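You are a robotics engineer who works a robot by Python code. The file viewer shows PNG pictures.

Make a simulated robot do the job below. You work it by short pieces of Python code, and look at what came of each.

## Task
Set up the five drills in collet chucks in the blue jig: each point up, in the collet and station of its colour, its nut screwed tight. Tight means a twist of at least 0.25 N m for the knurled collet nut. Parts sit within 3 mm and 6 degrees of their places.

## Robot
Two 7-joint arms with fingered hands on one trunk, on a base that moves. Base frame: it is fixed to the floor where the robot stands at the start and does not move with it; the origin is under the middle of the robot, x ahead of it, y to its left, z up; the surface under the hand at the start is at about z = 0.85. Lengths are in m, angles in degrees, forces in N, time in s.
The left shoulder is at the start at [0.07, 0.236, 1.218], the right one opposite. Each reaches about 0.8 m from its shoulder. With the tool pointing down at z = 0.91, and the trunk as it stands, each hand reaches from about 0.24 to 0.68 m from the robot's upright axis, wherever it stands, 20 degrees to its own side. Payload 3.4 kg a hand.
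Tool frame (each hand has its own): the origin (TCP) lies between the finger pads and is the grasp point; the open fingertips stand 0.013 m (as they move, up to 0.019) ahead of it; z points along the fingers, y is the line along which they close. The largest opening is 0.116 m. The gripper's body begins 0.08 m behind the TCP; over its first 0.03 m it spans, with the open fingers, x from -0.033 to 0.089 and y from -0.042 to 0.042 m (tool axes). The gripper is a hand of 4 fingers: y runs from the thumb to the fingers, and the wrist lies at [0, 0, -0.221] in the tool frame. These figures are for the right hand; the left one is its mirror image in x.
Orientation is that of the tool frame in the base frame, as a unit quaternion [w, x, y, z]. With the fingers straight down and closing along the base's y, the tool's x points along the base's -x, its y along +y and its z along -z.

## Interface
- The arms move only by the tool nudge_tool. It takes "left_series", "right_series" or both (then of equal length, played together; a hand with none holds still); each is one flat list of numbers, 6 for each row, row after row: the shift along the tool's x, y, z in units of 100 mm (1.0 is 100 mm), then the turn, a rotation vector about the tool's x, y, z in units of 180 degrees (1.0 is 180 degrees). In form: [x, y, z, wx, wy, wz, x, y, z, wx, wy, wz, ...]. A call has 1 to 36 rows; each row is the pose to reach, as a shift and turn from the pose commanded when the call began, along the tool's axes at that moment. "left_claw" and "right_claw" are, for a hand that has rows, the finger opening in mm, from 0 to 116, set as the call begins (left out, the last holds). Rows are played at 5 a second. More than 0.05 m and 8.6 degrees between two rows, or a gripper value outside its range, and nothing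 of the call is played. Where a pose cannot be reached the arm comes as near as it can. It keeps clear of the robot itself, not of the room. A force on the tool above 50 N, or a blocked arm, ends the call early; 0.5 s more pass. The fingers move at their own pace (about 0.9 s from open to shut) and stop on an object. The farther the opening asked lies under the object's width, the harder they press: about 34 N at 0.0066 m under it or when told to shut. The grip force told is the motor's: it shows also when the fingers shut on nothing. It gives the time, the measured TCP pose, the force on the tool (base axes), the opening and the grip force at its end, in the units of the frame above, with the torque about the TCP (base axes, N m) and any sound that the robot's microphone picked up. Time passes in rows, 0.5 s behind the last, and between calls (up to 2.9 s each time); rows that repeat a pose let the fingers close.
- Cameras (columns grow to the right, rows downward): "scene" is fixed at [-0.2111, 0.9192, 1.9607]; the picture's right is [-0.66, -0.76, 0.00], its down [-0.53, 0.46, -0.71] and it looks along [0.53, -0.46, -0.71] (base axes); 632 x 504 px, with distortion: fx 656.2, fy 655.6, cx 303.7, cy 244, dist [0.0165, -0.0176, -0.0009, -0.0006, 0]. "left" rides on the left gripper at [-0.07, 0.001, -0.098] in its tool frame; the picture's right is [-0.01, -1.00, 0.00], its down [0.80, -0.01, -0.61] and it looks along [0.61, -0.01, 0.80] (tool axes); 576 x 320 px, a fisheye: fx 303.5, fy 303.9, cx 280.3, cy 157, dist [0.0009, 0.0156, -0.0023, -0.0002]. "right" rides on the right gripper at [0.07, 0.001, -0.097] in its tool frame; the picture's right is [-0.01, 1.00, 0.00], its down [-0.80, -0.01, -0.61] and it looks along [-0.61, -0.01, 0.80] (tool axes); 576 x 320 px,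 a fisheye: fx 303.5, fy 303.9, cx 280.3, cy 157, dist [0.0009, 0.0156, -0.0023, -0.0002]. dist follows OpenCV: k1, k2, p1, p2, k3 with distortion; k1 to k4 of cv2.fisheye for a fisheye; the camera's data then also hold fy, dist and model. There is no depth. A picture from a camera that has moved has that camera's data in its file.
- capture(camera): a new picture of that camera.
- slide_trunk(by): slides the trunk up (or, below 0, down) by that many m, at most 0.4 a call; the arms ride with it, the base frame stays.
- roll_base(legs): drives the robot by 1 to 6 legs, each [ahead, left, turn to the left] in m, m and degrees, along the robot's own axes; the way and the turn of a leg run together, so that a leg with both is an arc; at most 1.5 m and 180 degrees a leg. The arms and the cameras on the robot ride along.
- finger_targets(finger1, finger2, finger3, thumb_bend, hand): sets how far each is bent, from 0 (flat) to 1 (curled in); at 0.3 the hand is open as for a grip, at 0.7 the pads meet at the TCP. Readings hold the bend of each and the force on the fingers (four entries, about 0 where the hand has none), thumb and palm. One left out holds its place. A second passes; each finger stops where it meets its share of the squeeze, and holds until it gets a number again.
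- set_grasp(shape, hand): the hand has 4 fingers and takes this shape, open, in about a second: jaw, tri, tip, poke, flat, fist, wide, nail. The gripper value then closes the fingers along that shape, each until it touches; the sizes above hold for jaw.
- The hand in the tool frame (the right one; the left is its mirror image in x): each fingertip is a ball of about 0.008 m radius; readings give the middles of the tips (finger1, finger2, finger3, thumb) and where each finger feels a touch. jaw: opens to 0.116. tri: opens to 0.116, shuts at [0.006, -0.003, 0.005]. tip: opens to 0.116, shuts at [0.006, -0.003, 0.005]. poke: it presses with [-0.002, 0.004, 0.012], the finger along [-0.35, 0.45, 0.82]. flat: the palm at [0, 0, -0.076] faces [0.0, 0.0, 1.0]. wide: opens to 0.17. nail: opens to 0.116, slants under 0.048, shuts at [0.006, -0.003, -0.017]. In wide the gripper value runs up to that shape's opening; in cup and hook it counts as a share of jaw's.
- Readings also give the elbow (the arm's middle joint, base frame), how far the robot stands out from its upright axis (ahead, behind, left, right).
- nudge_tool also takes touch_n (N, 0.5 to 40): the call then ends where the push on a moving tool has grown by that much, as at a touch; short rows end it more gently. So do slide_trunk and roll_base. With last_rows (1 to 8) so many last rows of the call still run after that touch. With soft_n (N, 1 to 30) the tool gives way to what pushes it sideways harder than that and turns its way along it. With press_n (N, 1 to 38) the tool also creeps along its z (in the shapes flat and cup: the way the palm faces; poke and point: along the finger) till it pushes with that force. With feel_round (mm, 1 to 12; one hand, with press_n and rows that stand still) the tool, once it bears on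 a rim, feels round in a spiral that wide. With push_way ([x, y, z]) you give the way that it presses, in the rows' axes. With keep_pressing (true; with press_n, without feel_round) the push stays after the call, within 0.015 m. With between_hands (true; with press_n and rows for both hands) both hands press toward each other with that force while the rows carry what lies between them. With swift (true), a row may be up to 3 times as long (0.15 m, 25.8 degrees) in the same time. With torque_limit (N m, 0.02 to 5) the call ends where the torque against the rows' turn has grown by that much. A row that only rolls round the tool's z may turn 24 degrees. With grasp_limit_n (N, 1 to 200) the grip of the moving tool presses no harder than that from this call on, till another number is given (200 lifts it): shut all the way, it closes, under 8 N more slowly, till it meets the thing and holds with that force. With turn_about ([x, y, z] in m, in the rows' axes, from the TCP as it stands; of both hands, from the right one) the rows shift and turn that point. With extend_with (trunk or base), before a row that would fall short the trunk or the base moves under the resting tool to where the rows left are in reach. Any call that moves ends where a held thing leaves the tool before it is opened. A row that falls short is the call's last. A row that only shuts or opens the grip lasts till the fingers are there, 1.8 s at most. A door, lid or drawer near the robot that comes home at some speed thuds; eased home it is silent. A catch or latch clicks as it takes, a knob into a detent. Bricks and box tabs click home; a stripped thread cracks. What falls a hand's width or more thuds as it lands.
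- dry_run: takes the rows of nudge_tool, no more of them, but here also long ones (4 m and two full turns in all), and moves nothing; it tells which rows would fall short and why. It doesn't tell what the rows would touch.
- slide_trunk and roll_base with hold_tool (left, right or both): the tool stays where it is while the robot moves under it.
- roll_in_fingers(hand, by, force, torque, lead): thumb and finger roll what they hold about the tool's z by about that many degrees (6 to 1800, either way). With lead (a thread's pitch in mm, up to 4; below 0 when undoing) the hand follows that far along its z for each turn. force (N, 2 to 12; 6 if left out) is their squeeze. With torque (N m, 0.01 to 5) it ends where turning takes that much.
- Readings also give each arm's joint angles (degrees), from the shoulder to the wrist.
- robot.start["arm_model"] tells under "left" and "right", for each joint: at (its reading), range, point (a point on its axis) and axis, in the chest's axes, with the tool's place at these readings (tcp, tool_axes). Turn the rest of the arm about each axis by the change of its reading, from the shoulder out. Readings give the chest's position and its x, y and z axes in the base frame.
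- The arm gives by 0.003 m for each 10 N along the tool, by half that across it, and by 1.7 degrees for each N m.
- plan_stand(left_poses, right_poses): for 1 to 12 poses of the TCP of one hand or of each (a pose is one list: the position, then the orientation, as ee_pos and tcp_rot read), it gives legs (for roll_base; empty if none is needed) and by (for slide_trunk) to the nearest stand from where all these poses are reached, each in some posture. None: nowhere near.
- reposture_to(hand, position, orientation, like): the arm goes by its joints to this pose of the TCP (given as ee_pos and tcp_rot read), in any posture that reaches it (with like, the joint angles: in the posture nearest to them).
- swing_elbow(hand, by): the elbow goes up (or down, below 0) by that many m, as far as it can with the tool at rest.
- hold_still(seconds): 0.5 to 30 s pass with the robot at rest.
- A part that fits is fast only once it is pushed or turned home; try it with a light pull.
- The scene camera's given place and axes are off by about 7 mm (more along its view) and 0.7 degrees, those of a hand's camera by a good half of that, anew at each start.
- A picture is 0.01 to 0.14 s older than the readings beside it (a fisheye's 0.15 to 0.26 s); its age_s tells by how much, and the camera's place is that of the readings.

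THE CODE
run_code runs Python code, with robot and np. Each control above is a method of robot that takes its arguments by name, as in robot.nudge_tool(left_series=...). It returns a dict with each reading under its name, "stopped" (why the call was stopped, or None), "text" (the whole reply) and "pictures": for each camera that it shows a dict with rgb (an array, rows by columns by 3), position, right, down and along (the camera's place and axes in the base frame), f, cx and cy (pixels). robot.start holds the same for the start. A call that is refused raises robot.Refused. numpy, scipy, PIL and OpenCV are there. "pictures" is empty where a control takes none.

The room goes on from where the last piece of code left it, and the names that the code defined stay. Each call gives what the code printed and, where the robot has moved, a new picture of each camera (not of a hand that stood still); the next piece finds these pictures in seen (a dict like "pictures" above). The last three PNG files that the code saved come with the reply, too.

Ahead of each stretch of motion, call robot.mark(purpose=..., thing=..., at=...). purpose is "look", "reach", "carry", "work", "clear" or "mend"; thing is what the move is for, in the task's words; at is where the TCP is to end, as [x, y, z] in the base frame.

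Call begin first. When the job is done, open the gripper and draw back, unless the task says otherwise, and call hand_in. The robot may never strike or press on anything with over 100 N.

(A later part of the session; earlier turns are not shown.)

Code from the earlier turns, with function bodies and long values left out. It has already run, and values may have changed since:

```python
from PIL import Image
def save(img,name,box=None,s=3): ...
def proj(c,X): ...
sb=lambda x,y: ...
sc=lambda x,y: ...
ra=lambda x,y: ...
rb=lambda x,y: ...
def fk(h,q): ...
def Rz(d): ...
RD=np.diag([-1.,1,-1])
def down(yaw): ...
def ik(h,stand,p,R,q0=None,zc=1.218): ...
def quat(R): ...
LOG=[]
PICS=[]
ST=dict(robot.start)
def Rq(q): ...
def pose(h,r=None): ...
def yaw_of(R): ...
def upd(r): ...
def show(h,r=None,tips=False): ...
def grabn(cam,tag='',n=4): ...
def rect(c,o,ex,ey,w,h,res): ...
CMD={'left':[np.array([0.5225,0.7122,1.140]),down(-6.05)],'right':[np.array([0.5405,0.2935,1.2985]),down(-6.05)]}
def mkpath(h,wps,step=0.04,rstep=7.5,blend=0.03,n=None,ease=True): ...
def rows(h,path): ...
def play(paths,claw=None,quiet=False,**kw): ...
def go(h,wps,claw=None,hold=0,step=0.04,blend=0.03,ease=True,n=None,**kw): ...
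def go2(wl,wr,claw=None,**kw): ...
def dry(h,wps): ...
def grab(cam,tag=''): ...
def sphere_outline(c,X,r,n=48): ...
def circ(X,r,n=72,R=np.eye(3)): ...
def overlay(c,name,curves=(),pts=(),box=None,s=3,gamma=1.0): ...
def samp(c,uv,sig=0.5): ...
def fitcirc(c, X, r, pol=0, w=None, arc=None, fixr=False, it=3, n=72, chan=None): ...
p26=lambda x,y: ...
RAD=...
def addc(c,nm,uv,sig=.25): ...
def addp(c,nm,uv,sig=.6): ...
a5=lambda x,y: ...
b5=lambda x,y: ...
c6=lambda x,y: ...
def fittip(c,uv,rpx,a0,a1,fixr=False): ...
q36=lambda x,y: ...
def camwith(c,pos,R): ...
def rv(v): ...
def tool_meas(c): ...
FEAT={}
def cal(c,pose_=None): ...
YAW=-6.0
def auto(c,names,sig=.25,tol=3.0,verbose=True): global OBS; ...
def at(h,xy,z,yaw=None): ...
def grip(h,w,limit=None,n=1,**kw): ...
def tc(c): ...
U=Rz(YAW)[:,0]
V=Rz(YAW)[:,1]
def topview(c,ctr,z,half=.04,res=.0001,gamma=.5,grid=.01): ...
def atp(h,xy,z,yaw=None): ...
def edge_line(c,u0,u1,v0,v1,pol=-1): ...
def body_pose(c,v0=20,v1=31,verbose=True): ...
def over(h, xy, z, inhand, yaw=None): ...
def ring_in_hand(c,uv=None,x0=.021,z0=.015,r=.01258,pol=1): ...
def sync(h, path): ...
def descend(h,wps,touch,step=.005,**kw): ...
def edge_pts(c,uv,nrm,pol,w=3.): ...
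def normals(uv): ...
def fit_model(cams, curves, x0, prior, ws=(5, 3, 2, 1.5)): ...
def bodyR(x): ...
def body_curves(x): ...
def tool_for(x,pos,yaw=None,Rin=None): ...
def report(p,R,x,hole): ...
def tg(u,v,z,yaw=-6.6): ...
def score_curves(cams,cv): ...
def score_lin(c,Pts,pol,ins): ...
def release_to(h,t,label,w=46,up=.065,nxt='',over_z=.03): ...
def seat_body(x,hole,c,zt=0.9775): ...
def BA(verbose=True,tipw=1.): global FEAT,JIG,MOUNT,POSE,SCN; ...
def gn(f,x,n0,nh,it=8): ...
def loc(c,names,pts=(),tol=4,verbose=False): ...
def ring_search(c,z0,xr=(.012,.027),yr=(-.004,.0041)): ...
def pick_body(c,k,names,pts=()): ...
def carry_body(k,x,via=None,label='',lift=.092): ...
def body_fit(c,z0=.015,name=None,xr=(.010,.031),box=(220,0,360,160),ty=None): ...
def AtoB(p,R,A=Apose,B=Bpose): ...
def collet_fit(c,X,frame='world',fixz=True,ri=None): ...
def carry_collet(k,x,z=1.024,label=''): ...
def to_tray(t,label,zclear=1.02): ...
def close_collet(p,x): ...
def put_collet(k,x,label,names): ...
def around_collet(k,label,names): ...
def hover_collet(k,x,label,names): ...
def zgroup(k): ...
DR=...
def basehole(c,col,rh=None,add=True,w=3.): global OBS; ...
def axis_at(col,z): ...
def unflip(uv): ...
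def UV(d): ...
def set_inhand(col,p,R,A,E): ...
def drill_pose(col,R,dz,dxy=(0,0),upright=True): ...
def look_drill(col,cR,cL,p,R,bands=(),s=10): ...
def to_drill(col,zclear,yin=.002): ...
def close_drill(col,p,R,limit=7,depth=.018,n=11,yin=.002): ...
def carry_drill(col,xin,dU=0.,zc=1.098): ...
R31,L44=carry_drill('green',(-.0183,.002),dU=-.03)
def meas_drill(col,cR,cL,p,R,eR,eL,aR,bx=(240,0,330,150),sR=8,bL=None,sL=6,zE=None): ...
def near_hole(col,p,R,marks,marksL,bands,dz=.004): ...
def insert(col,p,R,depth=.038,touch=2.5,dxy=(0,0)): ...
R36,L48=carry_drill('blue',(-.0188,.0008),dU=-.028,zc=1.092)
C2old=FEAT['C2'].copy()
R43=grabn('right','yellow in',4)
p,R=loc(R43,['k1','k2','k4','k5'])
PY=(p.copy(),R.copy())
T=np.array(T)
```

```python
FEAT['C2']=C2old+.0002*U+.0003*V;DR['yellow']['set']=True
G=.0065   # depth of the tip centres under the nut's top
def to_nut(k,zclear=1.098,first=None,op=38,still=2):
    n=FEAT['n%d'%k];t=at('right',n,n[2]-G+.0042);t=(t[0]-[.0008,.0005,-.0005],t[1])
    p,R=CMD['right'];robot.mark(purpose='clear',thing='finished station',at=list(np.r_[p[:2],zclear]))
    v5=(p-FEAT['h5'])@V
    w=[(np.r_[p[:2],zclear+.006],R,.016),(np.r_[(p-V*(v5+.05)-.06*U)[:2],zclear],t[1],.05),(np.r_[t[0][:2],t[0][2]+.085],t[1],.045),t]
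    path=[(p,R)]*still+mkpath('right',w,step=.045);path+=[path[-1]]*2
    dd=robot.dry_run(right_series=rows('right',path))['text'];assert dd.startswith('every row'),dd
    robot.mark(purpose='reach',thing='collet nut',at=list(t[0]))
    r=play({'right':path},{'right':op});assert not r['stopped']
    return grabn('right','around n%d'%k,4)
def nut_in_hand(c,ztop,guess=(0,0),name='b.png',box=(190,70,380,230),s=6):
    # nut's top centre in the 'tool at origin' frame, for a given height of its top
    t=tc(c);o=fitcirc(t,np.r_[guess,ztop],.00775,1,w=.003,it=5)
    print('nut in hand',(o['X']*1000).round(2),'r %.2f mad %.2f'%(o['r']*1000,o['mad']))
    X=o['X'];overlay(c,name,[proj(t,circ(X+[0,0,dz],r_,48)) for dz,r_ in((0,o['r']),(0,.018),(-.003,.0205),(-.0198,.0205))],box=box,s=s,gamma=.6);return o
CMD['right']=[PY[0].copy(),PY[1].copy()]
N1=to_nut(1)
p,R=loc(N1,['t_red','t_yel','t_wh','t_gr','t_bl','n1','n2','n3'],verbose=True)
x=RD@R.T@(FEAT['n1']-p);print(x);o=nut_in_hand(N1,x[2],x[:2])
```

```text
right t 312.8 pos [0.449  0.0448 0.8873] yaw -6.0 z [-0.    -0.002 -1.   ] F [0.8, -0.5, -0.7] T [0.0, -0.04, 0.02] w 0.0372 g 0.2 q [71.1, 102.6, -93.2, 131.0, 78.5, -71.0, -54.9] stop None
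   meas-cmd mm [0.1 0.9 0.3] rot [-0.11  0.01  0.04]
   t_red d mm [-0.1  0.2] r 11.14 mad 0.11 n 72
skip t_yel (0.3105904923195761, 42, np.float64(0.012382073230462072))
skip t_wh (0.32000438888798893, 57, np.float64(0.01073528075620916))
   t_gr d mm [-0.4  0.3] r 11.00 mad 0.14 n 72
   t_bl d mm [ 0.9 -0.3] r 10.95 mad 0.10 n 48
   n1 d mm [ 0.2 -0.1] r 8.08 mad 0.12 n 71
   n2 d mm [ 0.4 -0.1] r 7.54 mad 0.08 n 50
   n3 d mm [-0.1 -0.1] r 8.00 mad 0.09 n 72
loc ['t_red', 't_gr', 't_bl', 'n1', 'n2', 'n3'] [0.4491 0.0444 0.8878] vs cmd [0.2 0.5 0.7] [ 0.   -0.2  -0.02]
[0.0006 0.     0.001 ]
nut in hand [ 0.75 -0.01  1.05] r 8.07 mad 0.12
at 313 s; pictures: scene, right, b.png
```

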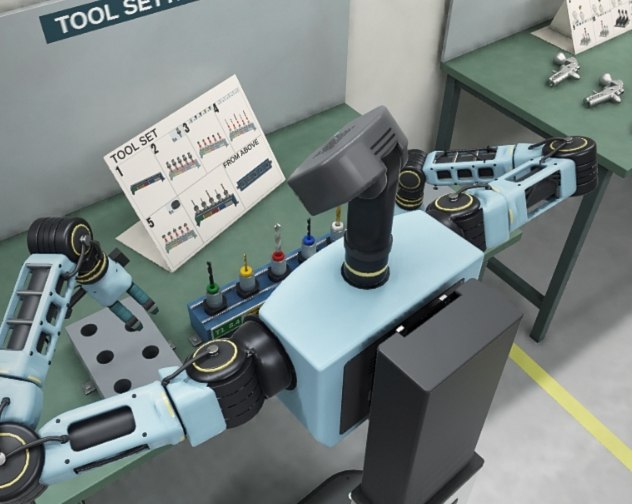

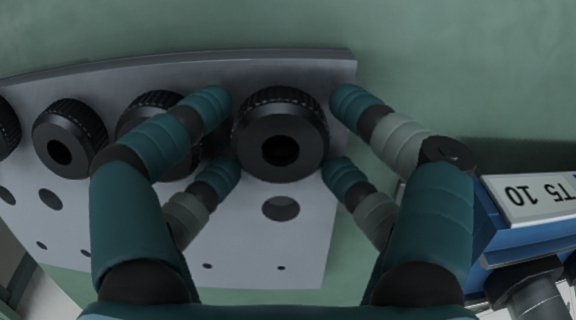

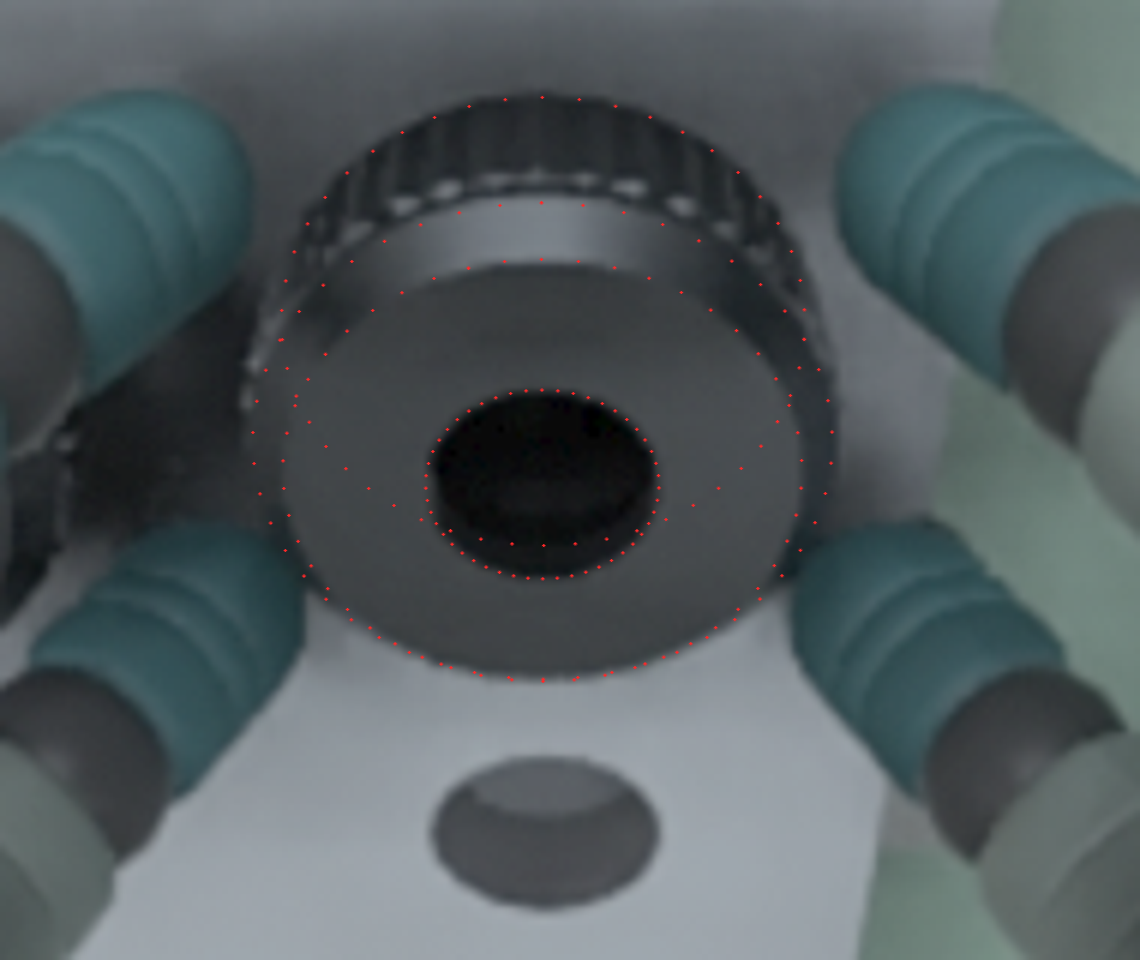

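```python
RAD['n']=(.008,1)
def close_nut(p,R,o,limit=14,n=6,claw=12,g=G):
    X=o['X'];d=Rz(YAW)@np.r_[X[0],X[1],0]+[0,0,X[2]-(g-.0042)];print('trim',d*1000);assert np.linalg.norm(d)<.005
    CMD['right'][0]=p.copy();Rr=CMD['right'][1]
    r=play({'right':[(p+d,Rr)]*n},{'right':claw},grasp_limit_n=limit,quiet=True);show('right',tips=True);print(r.get('right_touch'))
    return grabn('right','grip nut',4)
N2=close_nut(p,R,o)
p,R=loc(N2,['t_red','t_gr','t_bl','n3'],verbose=True)
x=RD@R.T@(FEAT['n1']-p);print(x);o=nut_in_hand(N2,x[2],x[:2])
```

```text
trim [ 0.7499 -0.0852 -1.2522]
right t 314.3 pos [0.4505 0.0446 0.885 ] yaw -6.0 z [-0.    -0.002 -1.   ] F [-0.2, 0.6, 0.6] T [0.03, 0.04, 0.02] w 0.0245 g 13.8 q [70.9, 102.2, -93.3, 130.8, 78.2, -70.7, -54.7] stop None
   tips [[0.0192, 0.0173, 0.0047], [-0.0185, 0.0165, 0.0037], [-0.0193, -0.0182, 0.0041], [0.0195, -0.0176, 0.0033]] ff [11.8, 10.8, 11.6, 0.0, 9.6, 0.0] bend [0.64, 0.64, 0.63, 0.61]
[[0.0144, 0.0127, 0.0043], [-0.0146, 0.0132, 0.0046], [-0.0147, -0.0143, 0.0041], [0.014, -0.0133, 0.0028]]
   t_red d mm [-0.3  0.1] r 11.15 mad 0.10 n 72
   t_gr d mm [-0.3  0.4] r 10.93 mad 0.16 n 72
   t_bl d mm [ 1.1 -0.1] r 10.80 mad 0.07 n 42
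   n3 d mm [ 0.2 -0.4] r 8.01 mad 0.08 n 72
loc ['t_red', 't_gr', 't_bl', 'n3'] [0.4501 0.0456 0.8856] vs cmd [ 0.3  1.3 -1. ] [0.01 0.   0.06]
[-0.0003 -0.0013  0.0033]
nut in hand [ 0.14 -0.25  3.26] r 8.11 mad 0.16
at 314 s; pictures: scene, right, b.png
```

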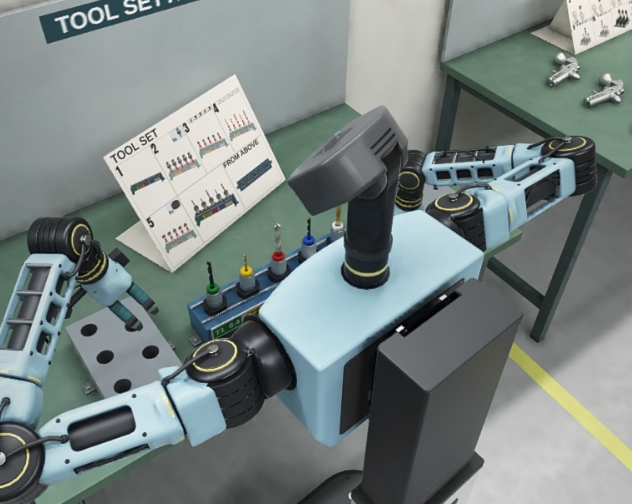

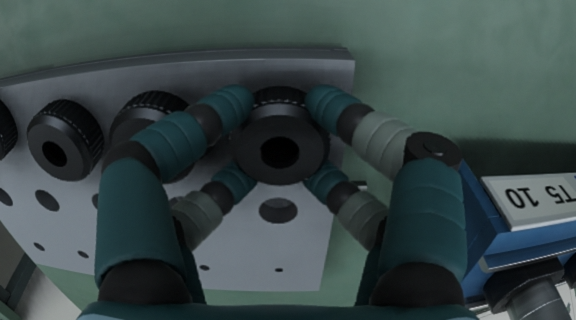

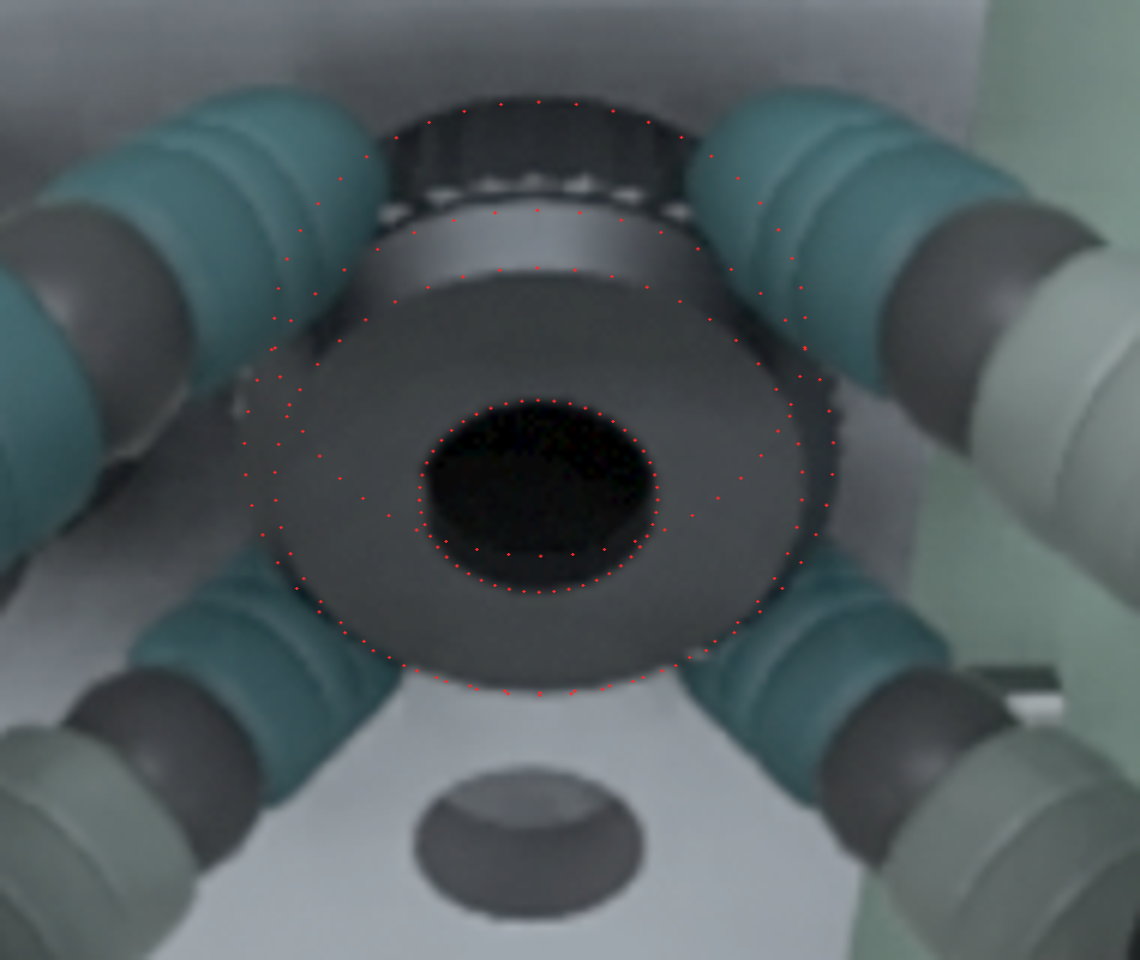

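```python
NH=.0198
TIPZ={1:1.057,2:1.032,3:1.072,4:1.044,5:1.064};COL={1:'green',2:'yellow',3:'red',4:'blue',5:'white'}
NUT={'X':o['X'].copy()}
def nut_pose(st,ztop,rel,dxy=(0,0)):
    C=FEAT['C%d'%st]+dxy[0]*U+dxy[1]*V;return over('right',C,ztop-NUT['X'][2],NUT['X'][:2],YAW+rel)
def carry_nut(st,rel,zc=1.10):
    p,R=CMD['right'];t=nut_pose(st,TIPZ[st]+.004+NH,rel);zc=max(zc,t[0][2]+.006)
    robot.mark(purpose='carry',thing='collet nut to station T%d'%st,at=list(t[0]))
    pre=[(p+[0,0,dz],R) for dz in(.002,.008,.018)]
    CMD['right']=[p+[0,0,.018],R];v0=(t[0]-FEAT['h5'])@V
    f=min(.55,.15/(v0+.15))
    w=[(np.r_[p[:2],1.0],R,.05),(np.r_[(t[0]-V*(v0+.07)-.06*U)[:2],zc],down(YAW+rel*f*.6),.05),(np.r_[t[0][:2],zc],t[1],.03 if zc-t[0][2]>.02 else .015),t]
    path=mkpath('right',w,step=.042,rstep=8.);CMD['right']=[p,R];path=pre+path+[path[-1]]*2
    P=np.array([q[0] for q in path]);P=np.array([a+(b-a)*u for a,b in zip(P[:-1],P[1:]) for u in np.linspace(0,1,8)])
    for s in TIPZ:
        m=np.linalg.norm((P-FEAT['C%d'%s])[:,:2],axis=1)<.045
        if m.any(): print('T%d nut bottom over point mm %.0f'%(s,((P[m,2]+NUT['X'][2]-NH).min()-TIPZ[s])*1000))
    print(len(path),'rows')
    d=robot.dry_run(right_series=rows('right',path))['text'];assert d.startswith('every row'),d
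    return path
CMD['right'][0]=p.copy()
path=carry_nut(1,135)
for q in path: print(UV(q[0]-FEAT['C1']).round(0),round(yaw_of(q[1])))
```

```text
T1 nut bottom over point mm 4
T2 nut bottom over point mm 51
T3 nut bottom over point mm 11
T4 nut bottom over point mm 39
33 rows
[ -60. -453.  -97.] -6
[ -60. -453.  -91.] -6
[ -60. -453.  -81.] -6
[ -60. -453.  -72.] -6
[ -60. -453.  -55.] -6
[ -60. -453.  -31.] -6
[ -60. -449.    1.] -6
[ -60. -438.   32.] -2
[ -60. -422.   59.] 6
[ -60. -402.   86.] 13
[ -58. -372.  107.] 19
[ -55. -354.  113.] 26
[ -53. -336.  115.] 33
[ -49. -311.  115.] 41
[ -45. -286.  115.] 48
[ -41. -261.  115.] 55
[ -37. -236.  115.] 62
[ -33. -211.  115.] 69
[ -29. -185.  115.] 76
[ -25. -160.  115.] 83
[ -21. -135.  115.] 91
[ -17. -110.  115.] 98
[-13. -85. 115.] 105
[-10. -61. 115.] 112
[ -6. -41. 115.] 118
[ -4. -25. 115.] 123
[ -3. -18. 115.] 127
[ -2. -10. 113.] 129
[ -0.  -0. 105.] 129
[-0. -0. 97.] 129
[-0. -0. 93.] 129
[-0. -0. 93.] 129
[-0. -0. 93.] 129
at 314 s; pictures: scene
```

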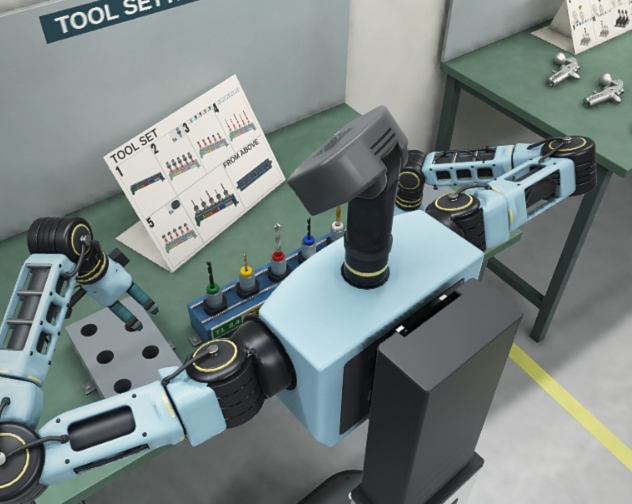

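```python
r=play({'right':path});show('right',tips=True)
N3=grabn('right','nut over T1',4);L54=grabn('left','nut over T1',4);POSE[L54['id']]=POSE[L48['id']]
p,R=loc(N3,['k1','k2','k4','k5'],verbose=True)
o=nut_in_hand(N3,NUT['X'][2],NUT['X'][:2],box=(190,0,380,230),s=5)
def look_left(cL,st,p,R,name='c.png',s=7,half=45,up=95,dn=25,nut=True):
    cl=cal(cL);C=FEAT['C%d'%st];u=proj(cl,C);bl=(int(u[0])-half,int(u[1])-dn,int(u[0])+half,min(320,int(u[1])+up))
    X=p+R@RD.T@NUT['X'];print('nut top vs collet top',UV(X-C).round(1))
    cur=[proj(cl,circ(X+[0,0,dz],r_,40)) for dz,r_ in((0,.018),(-NH,.0207))] if nut else []
    a=overlay(cL,None,box=bl,s=s,gamma=.7)[::-1,::-1];b=overlay(cL,None,cur+[proj(cl,circ(C,.0111,24))],pts=[proj(cl,np.r_[C[:2],TIPZ[st]])],box=bl,s=s,gamma=.7)[::-1,::-1]
    Image.fromarray(np.hstack([a,b])).save(name);return bl
print(look_left(L54,1,p,R,up=125))
```

```text
right t 322.4 pos [0.5562 0.4906 1.077 ] yaw 129.2 z [ 0. -0. -1.] F [0.1, 0.4, -0.8] T [0.0, 0.06, 0.02] w 0.0248 g 14.0 q [96.7, 6.7, -81.2, 90.5, 96.6, -99.4, -135.4] stop None
   meas-cmd mm [-0.8  0.9 -0.5] rot [0.   0.   0.18]
right t 322.4 pos [0.5562 0.4906 1.077 ] yaw 129.2 z [ 0. -0. -1.] F [0.1, 0.4, -0.8] T [0.0, 0.06, 0.02] w 0.0248 g 14.0 q [96.7, 6.7, -81.2, 90.5, 96.6, -99.4, -135.4] stop None
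   tips [[0.0189, 0.0171, 0.0028], [-0.0192, 0.0159, 0.004], [-0.0193, -0.0182, 0.0041], [0.0195, -0.0176, 0.0033]] ff [13.1, 12.7, 14.3, 0.0, 11.8, 0.0] bend [0.64, 0.65, 0.64, 0.61]
   k1 d mm [ 0.1 -0.1] r 16.22 mad 0.09 n 72
   k2 d mm [ 0.2 -0.1] r 16.39 mad 0.08 n 59
skip k4 (0.3050077121881837, 48, np.float64(0.015765011198020457))
   k5 d mm [ 0.8 -0.2] r 15.27 mad 0.07 n 49
loc ['k1', 'k2', 'k5'] [0.5563 0.4892 1.0787] vs cmd [-0.7 -0.5  1.2] [ 0.21 -0.06  0.13]
nut in hand [ 0.94 -0.54  3.26] r 7.68 mad 0.26
nut top vs collet top [-0.6 -0.6 97.2]
(253, 123, 343, 273)
at 322 s; pictures: scene, right, b.png, c.png
```

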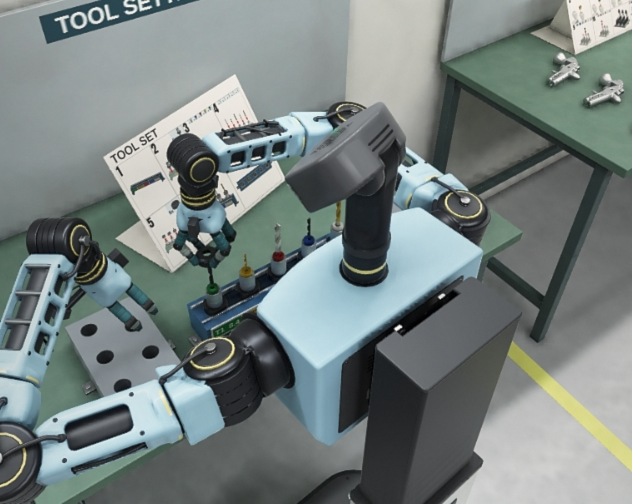

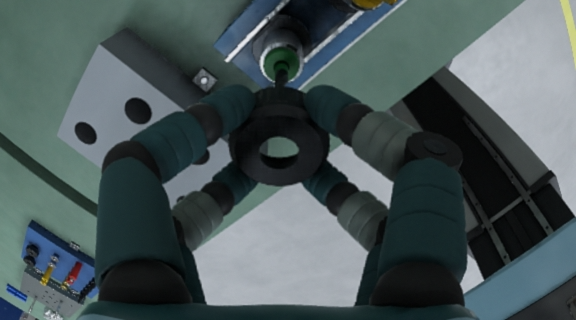

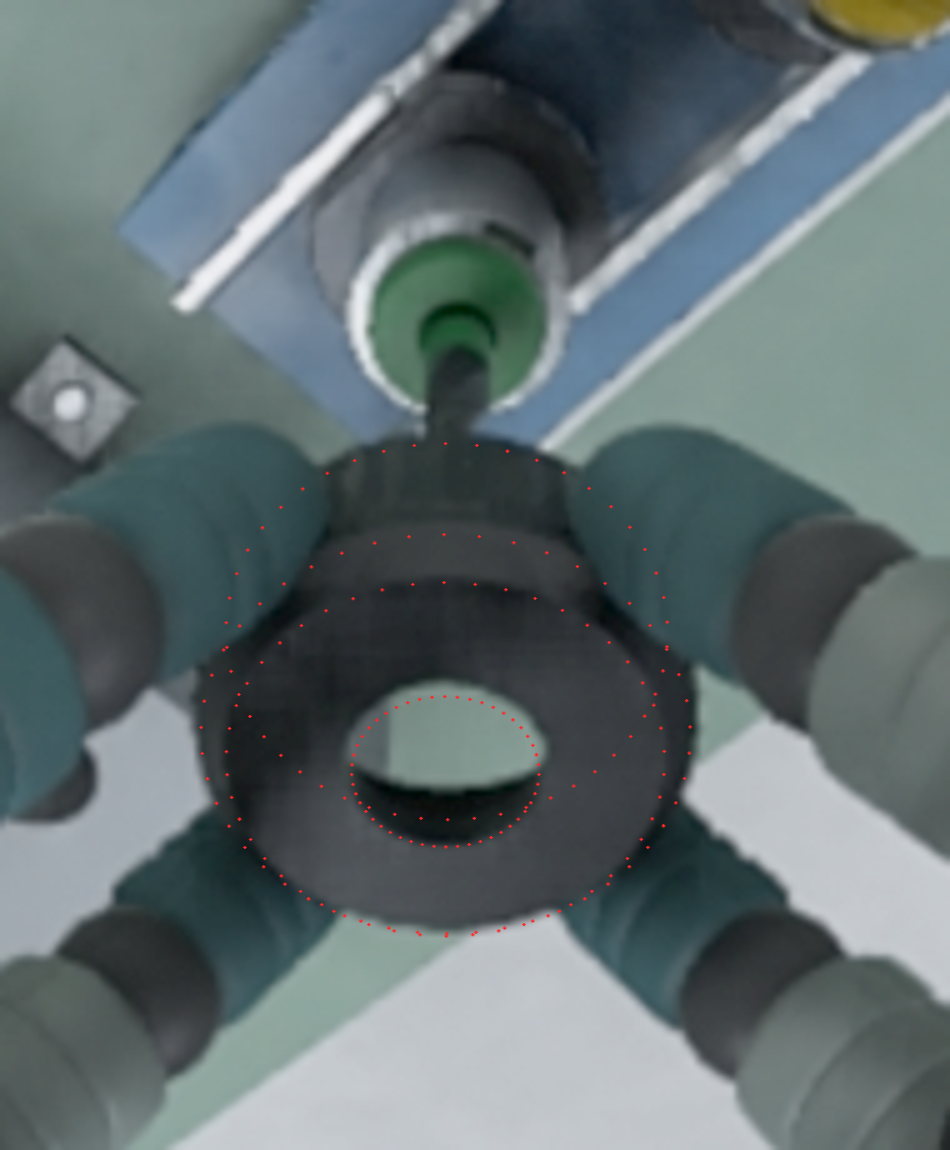

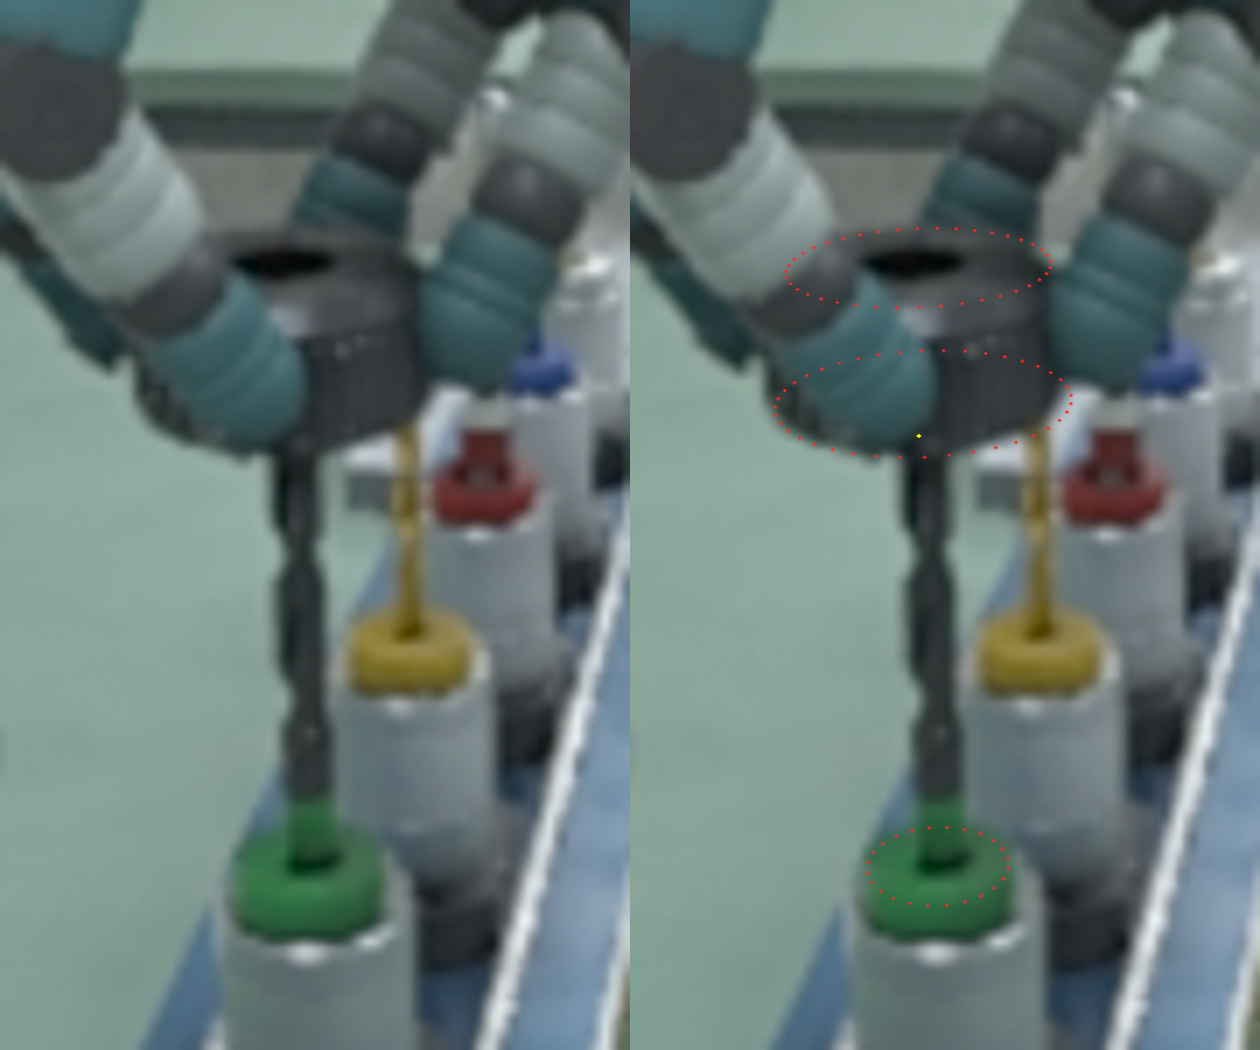

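```python
CMD['right']=[p.copy(),down(YAW+135)]
t=nut_pose(1,.9848+.003+NH,135,(-.0007,0))
robot.mark(purpose='carry',thing='collet nut down over the green drill',at=list(t[0]-[0,0,.012]))
r=go('right',[t],step=.02,hold=1)
N4=grabn('right','nut low T1',4);L55=grabn('left','nut low T1',4);POSE[L55['id']]=POSE[L48['id']]
p,R=loc(N4,['k1','k2','k4','k5'],verbose=True)
o=nut_in_hand(N4,NUT['X'][2],NUT['X'][:2],box=(190,0,380,230),s=5)
print(look_left(L55,1,p,R,up=125))
```

```text
right t 324.5 pos [0.5568 0.4898 1.0029] yaw 129.2 z [ 0. -0. -1.] F [-0.3, 1.2, -1.2] T [-0.04, -0.02, 0.0] w 0.0248 g 14.6 q [90.9, 7.8, -87.9, 93.2, 90.9, -92.1, -134.9] stop None
   meas-cmd mm [ 0.5  0.  -1.4] rot [0.   0.   0.18]
   k1 d mm [-0. -0.] r 16.30 mad 0.08 n 59
skip k2 (0.09633158210165593, 50, np.float64(0.017937700991887927))
skip k4 (0.3138805182898196, 51, np.float64(0.017601621094703566))
skip k5 (0.41787668016718615, 46, np.float64(0.014695210140846153))
loc ['k1'] [0.5564 0.4893 1.0029] vs cmd [ 0.1 -0.5 -1.5] [ 0.04 -0.05  0.17]
nut in hand [ 0.49 -0.49  3.26] r 8.05 mad 0.24
nut top vs collet top [-0.5 -0.4 21.3]
(253, 123, 343, 273)
at 325 s; pictures: scene, right, b.png, c.png
```

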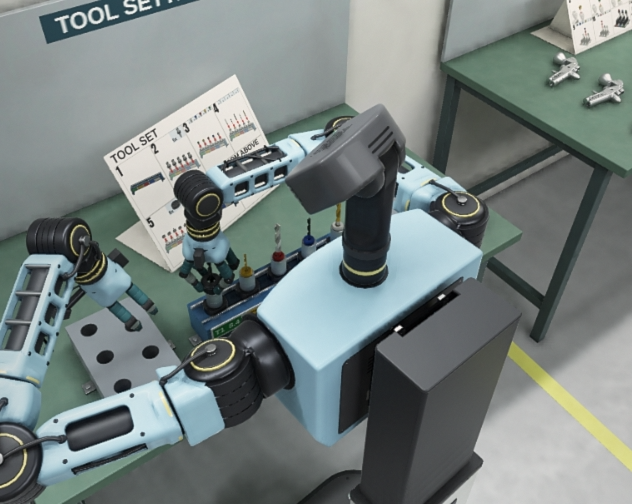

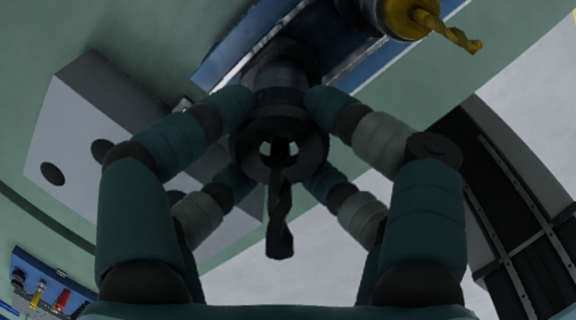

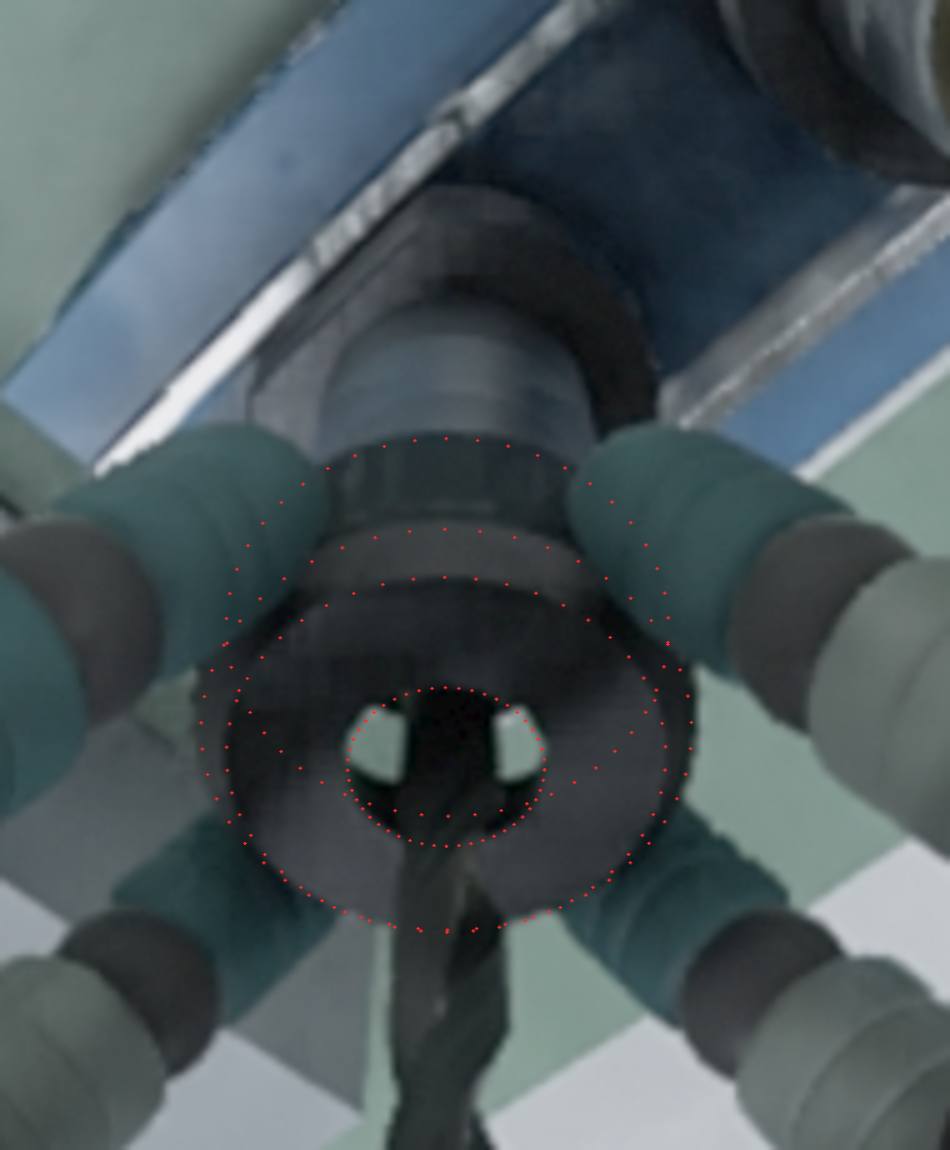

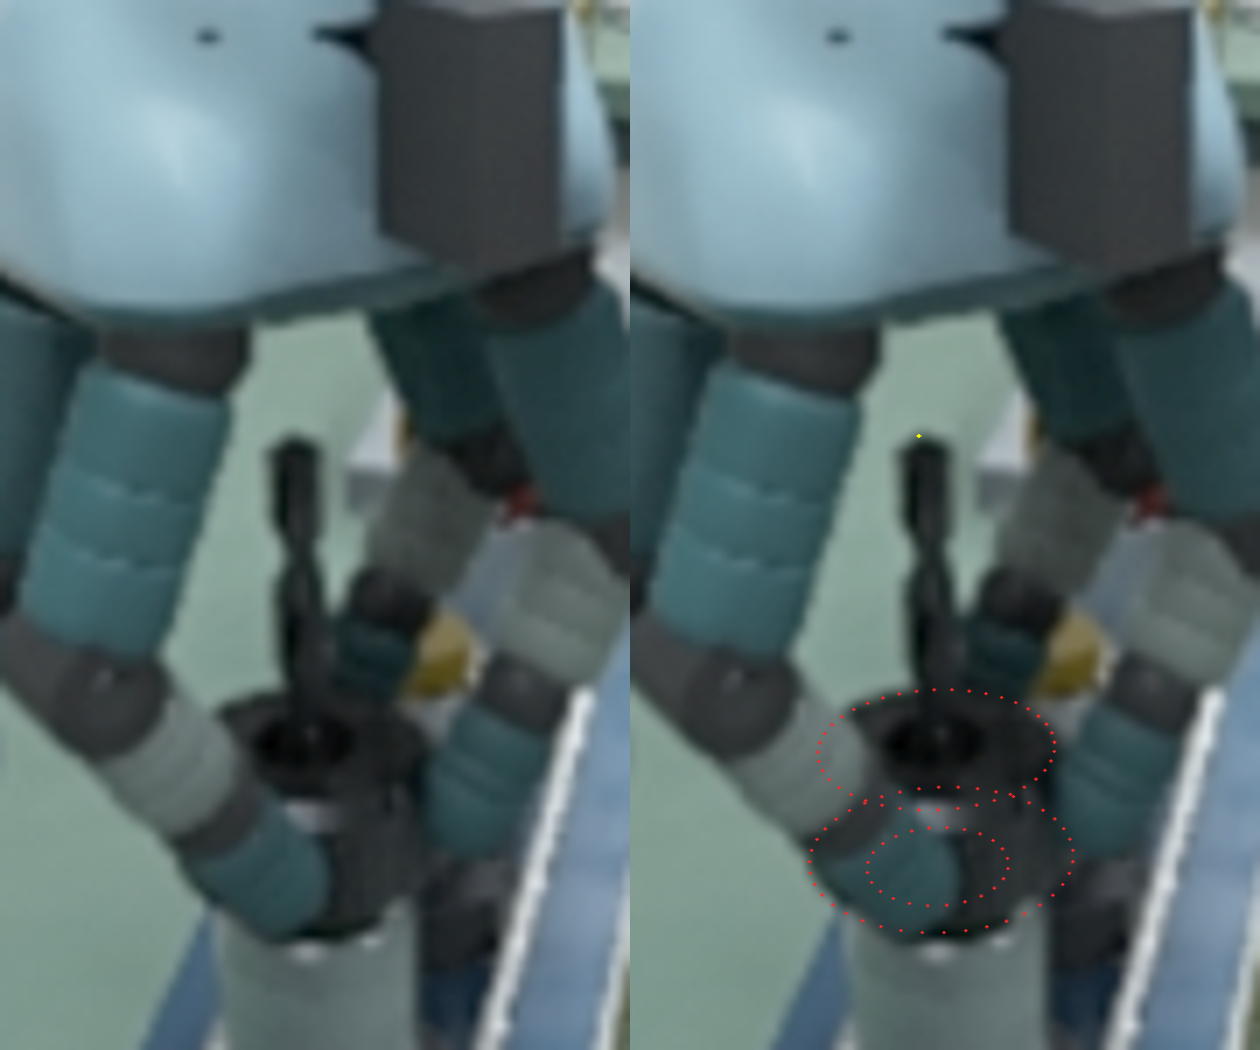

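```python
CMD['right']=[p.copy(),down(YAW+135)]
t=(p+[0,0,-.019]+.0002*V,down(YAW+135))
robot.mark(purpose='carry',thing='collet nut onto the thread of T1',at=list(t[0]+[0,0,.005]))
r=descend('right',[t],3.0,step=.003)
show('right',tips=True)
N5=grabn('right','nut on T1',4);L56=grabn('left','nut on T1',4);POSE[L56['id']]=POSE[L48['id']]
p,R=loc(N5,['k1','k2'],verbose=True)
o=nut_in_hand(N5,NUT['X'][2],NUT['X'][:2],box=(190,0,380,320),s=4)
print(look_left(L56,1,p,R,up=125))
```

```text
right t 326.5 pos [0.5572 0.4896 0.9897] yaw 129.2 z [ 0. -0. -1.] F [-1.3, -1.0, -0.1] T [-0.04, 0.03, 0.01] w 0.025 g 13.7 q [89.6, 7.8, -88.8, 93.1, 89.5, -91.1, -135.0] stop stopped in row 7 (right hand): the force on the tool changed by as much as was asked; the commanded pose now lies on the row's line, as far along as the tool got
   meas-cmd mm [0.8 0.1 5.8] rot [0.   0.   0.18]
right t 326.5 pos [0.5572 0.4896 0.9897] yaw 129.2 z [ 0. -0. -1.] F [-1.3, -1.0, -0.1] T [-0.04, 0.03, 0.01] w 0.025 g 13.7 q [89.6, 7.8, -88.8, 93.1, 89.5, -91.1, -135.0] stop stopped in row 7 (right hand): the force on the tool changed by as much as was asked; the commanded pose now lies on the row's line, as far along as the tool got
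   tips [[0.0189, 0.0171, 0.0028], [-0.0193, 0.0165, 0.0037], [-0.0191, -0.0163, 0.0029], [0.0182, -0.0175, 0.0031]] ff [13.6, 14.5, 16.2, 0.0, 14.4, 0.0] bend [0.64, 0.64, 0.64, 0.61]
   k1 d mm [0.1 0. ] r 16.09 mad 0.06 n 62
   k2 d mm [-0.1 -0.2] r 16.01 mad 0.25 n 50
loc ['k1', 'k2'] [0.5565 0.4896 0.9889] vs cmd [ 0.1  0.1 -0.8] [0.1  0.06 0.08]
nut in hand [ 0.69 -0.2   3.26] r 8.23 mad 0.19
nut top vs collet top [-0.4 -0.2  7.4]
(253, 123, 343, 273)
at 327 s; pictures: scene, right, b.png, c.png
```

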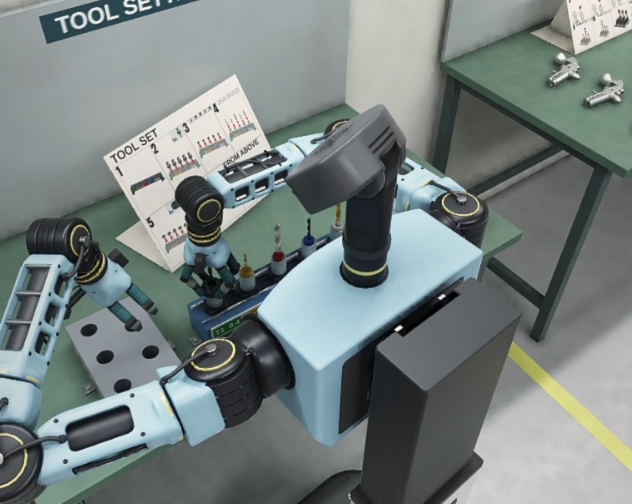

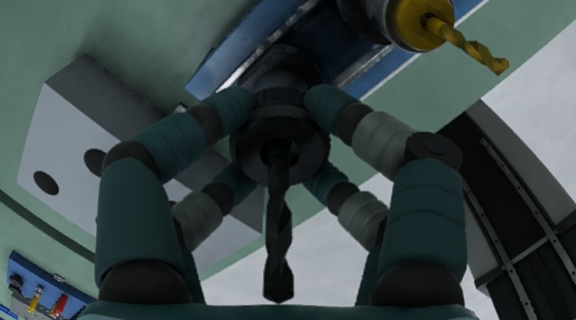

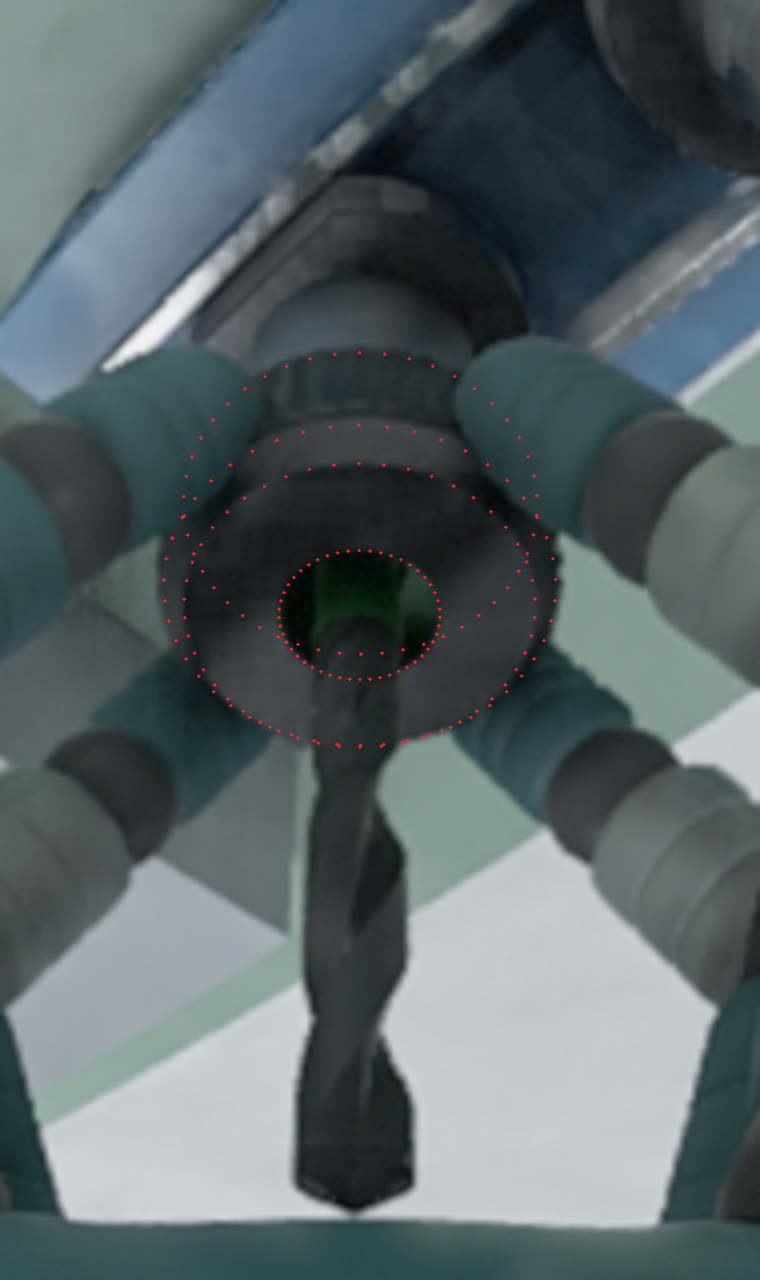

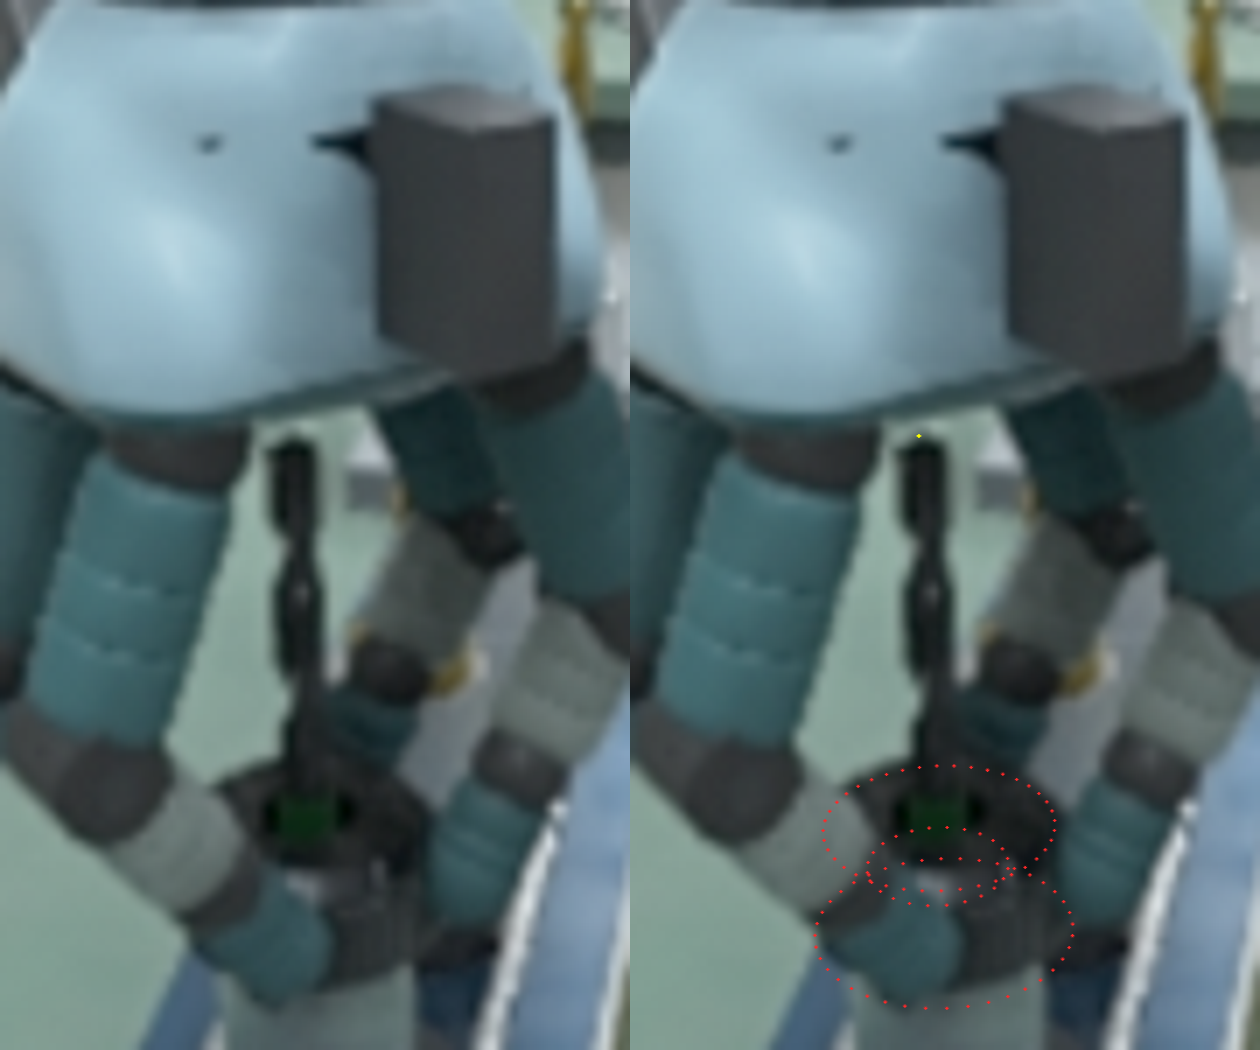

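```python
def relyaw(h='right'): return (yaw_of(pose(h)[1])-YAW+180)%360-180
def twist(deg,step=18.,ramp=True,**kw):
    # clockwise from above for deg>0; pure roll about the tool's z
    a=[];x=0;s=step/2 if ramp else step
    while x<abs(deg)-1e-6:
        x=min(abs(deg),x+s);a.append(x);s=step
    ser=[]
    for x in a: ser+=[0,0,0,0,0,float(np.sign(deg)*x/180)]
    y0=relyaw();r=upd(robot.nudge_tool(right_series=ser,**kw));show('right');print('   rel yaw %.1f -> %.1f'%(y0,relyaw()),'ff',ST['right_finger forces'],'TEXT:',r['text'].split('t: ')[0].strip())
    for k in r:
        if 'sound' in k or 'heard' in k: print(k,r[k])
    return r
robot.mark(purpose='work',thing='collet nut of T1: screw it on',at=list(p))
r=twist(270,16,press_n=4,torque_limit=.2)
print(r['text'])
N6=grabn('right','stroke 1 T1',4);L57=grabn('left','stroke 1 T1',4);POSE[L57['id']]=POSE[L48['id']]
p,R=pose('right')
o=nut_in_hand(N6,NUT['X'][2],NUT['X'][:2],box=(190,0,380,320),s=4)
print(look_left(L57,1,p,R,up=125))
```

```text
right t 330.8 pos [0.5582 0.4894 0.9874] yaw -141.1 z [-0.001 -0.003 -1.   ] F [2.9, -0.5, 3.1] T [0.01, -0.04, 0.07] w 0.025 g 13.5 q [78.5, 6.6, -78.2, 93.1, 78.9, -100.9, 134.2] stop None
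   rel yaw 135.2 -> -135.1 ff [14.1, 14.1, 15.6, 0.0, 14.6, 0.1] TEXT: 
t: 330.8
left_ee_pos: [0.5245, 0.6674, 1.0961]
left_tcp_rot: [0.116, 0.72, -0.672, 0.128]
left_force: [0.0, -0.3, 1.0]
left_ft_torque: [-0.02, -0.02, 0.03]
left_gripper_width: 0.0542
left_grasp_force: 0.0
left_shape: tri
left_bend: [0.51, 0.52, 0.52, 0.51]
left_finger forces: [0.0, 0.1, 0.1, 0.0, 0.0, 0.0]
left_fingertips: [[-0.0184, 0.0345, 0.0044], [0.0188, 0.0346, 0.0041], [0.0194, -0.035, 0.0046], [-0.0179, -0.0348, 0.0035]]
left_joint angles: [73.2, 80.1, -52.0, 127.5, -67.6, 92.1, 55.5]
left_elbow: [0.3035, 0.9383, 1.2073]
right_ee_pos: [0.5582, 0.4894, 0.9874]
right_tcp_rot: [0.001, 0.943, 0.333, -0.001]
right_force: [2.9, -0.5, 3.1]
right_ft_torque: [0.01, -0.04, 0.07]
right_gripper_width: 0.025
right_grasp_force: 13.5
right_shape: jaw
right_bend: [0.64, 0.64, 0.64, 0.61]
right_finger forces: [14.1, 14.1, 15.6, 0.0, 14.6, 0.1]
right_fingertips: [[0.0189, 0.0171, 0.0028], [-0.0193, 0.0165, 0.0037], [-0.0188, -0.0173, 0.0037], [0.0182, -0.0175, 0.0031]]
right_touch: [[0.0153, 0.0133, 0.0029], [-0.0158, 0.0131, 0.0043], [-0.015, -0.0138, 0.0031], [0.0155, -0.0134, 0.0028]]
right_joint angles: [78.5, 6.6, -78.2, 93.1, 78.9, -100.9, 134.2]
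right_elbow: [0.4876, 0.1947, 1.1605]
right joints allow a turn about the tool's z of: [40.0, -300.0]
trunk travel left (down, up): [-0.714, 0.226]
robot x, y, heading: [0.1567, 0.4385, -1.2]
stands out: [0.482, 0.263, 0.572, 0.3]
chest position: [0.1586, 0.4412, 1.2063]
chest axes: [[0.9998, -0.0195, -0.0028], [0.0195, 0.9998, -0.0013], [0.0028, 0.0013, 1.0]]
nut in hand [ 0.6  -0.08  3.26] r 8.20 mad 0.20
nut top vs collet top [ 0.9 -0.4  5.9]
(253, 123, 343, 273)
at 331 s; pictures: scene, right, b.png, c.png
```

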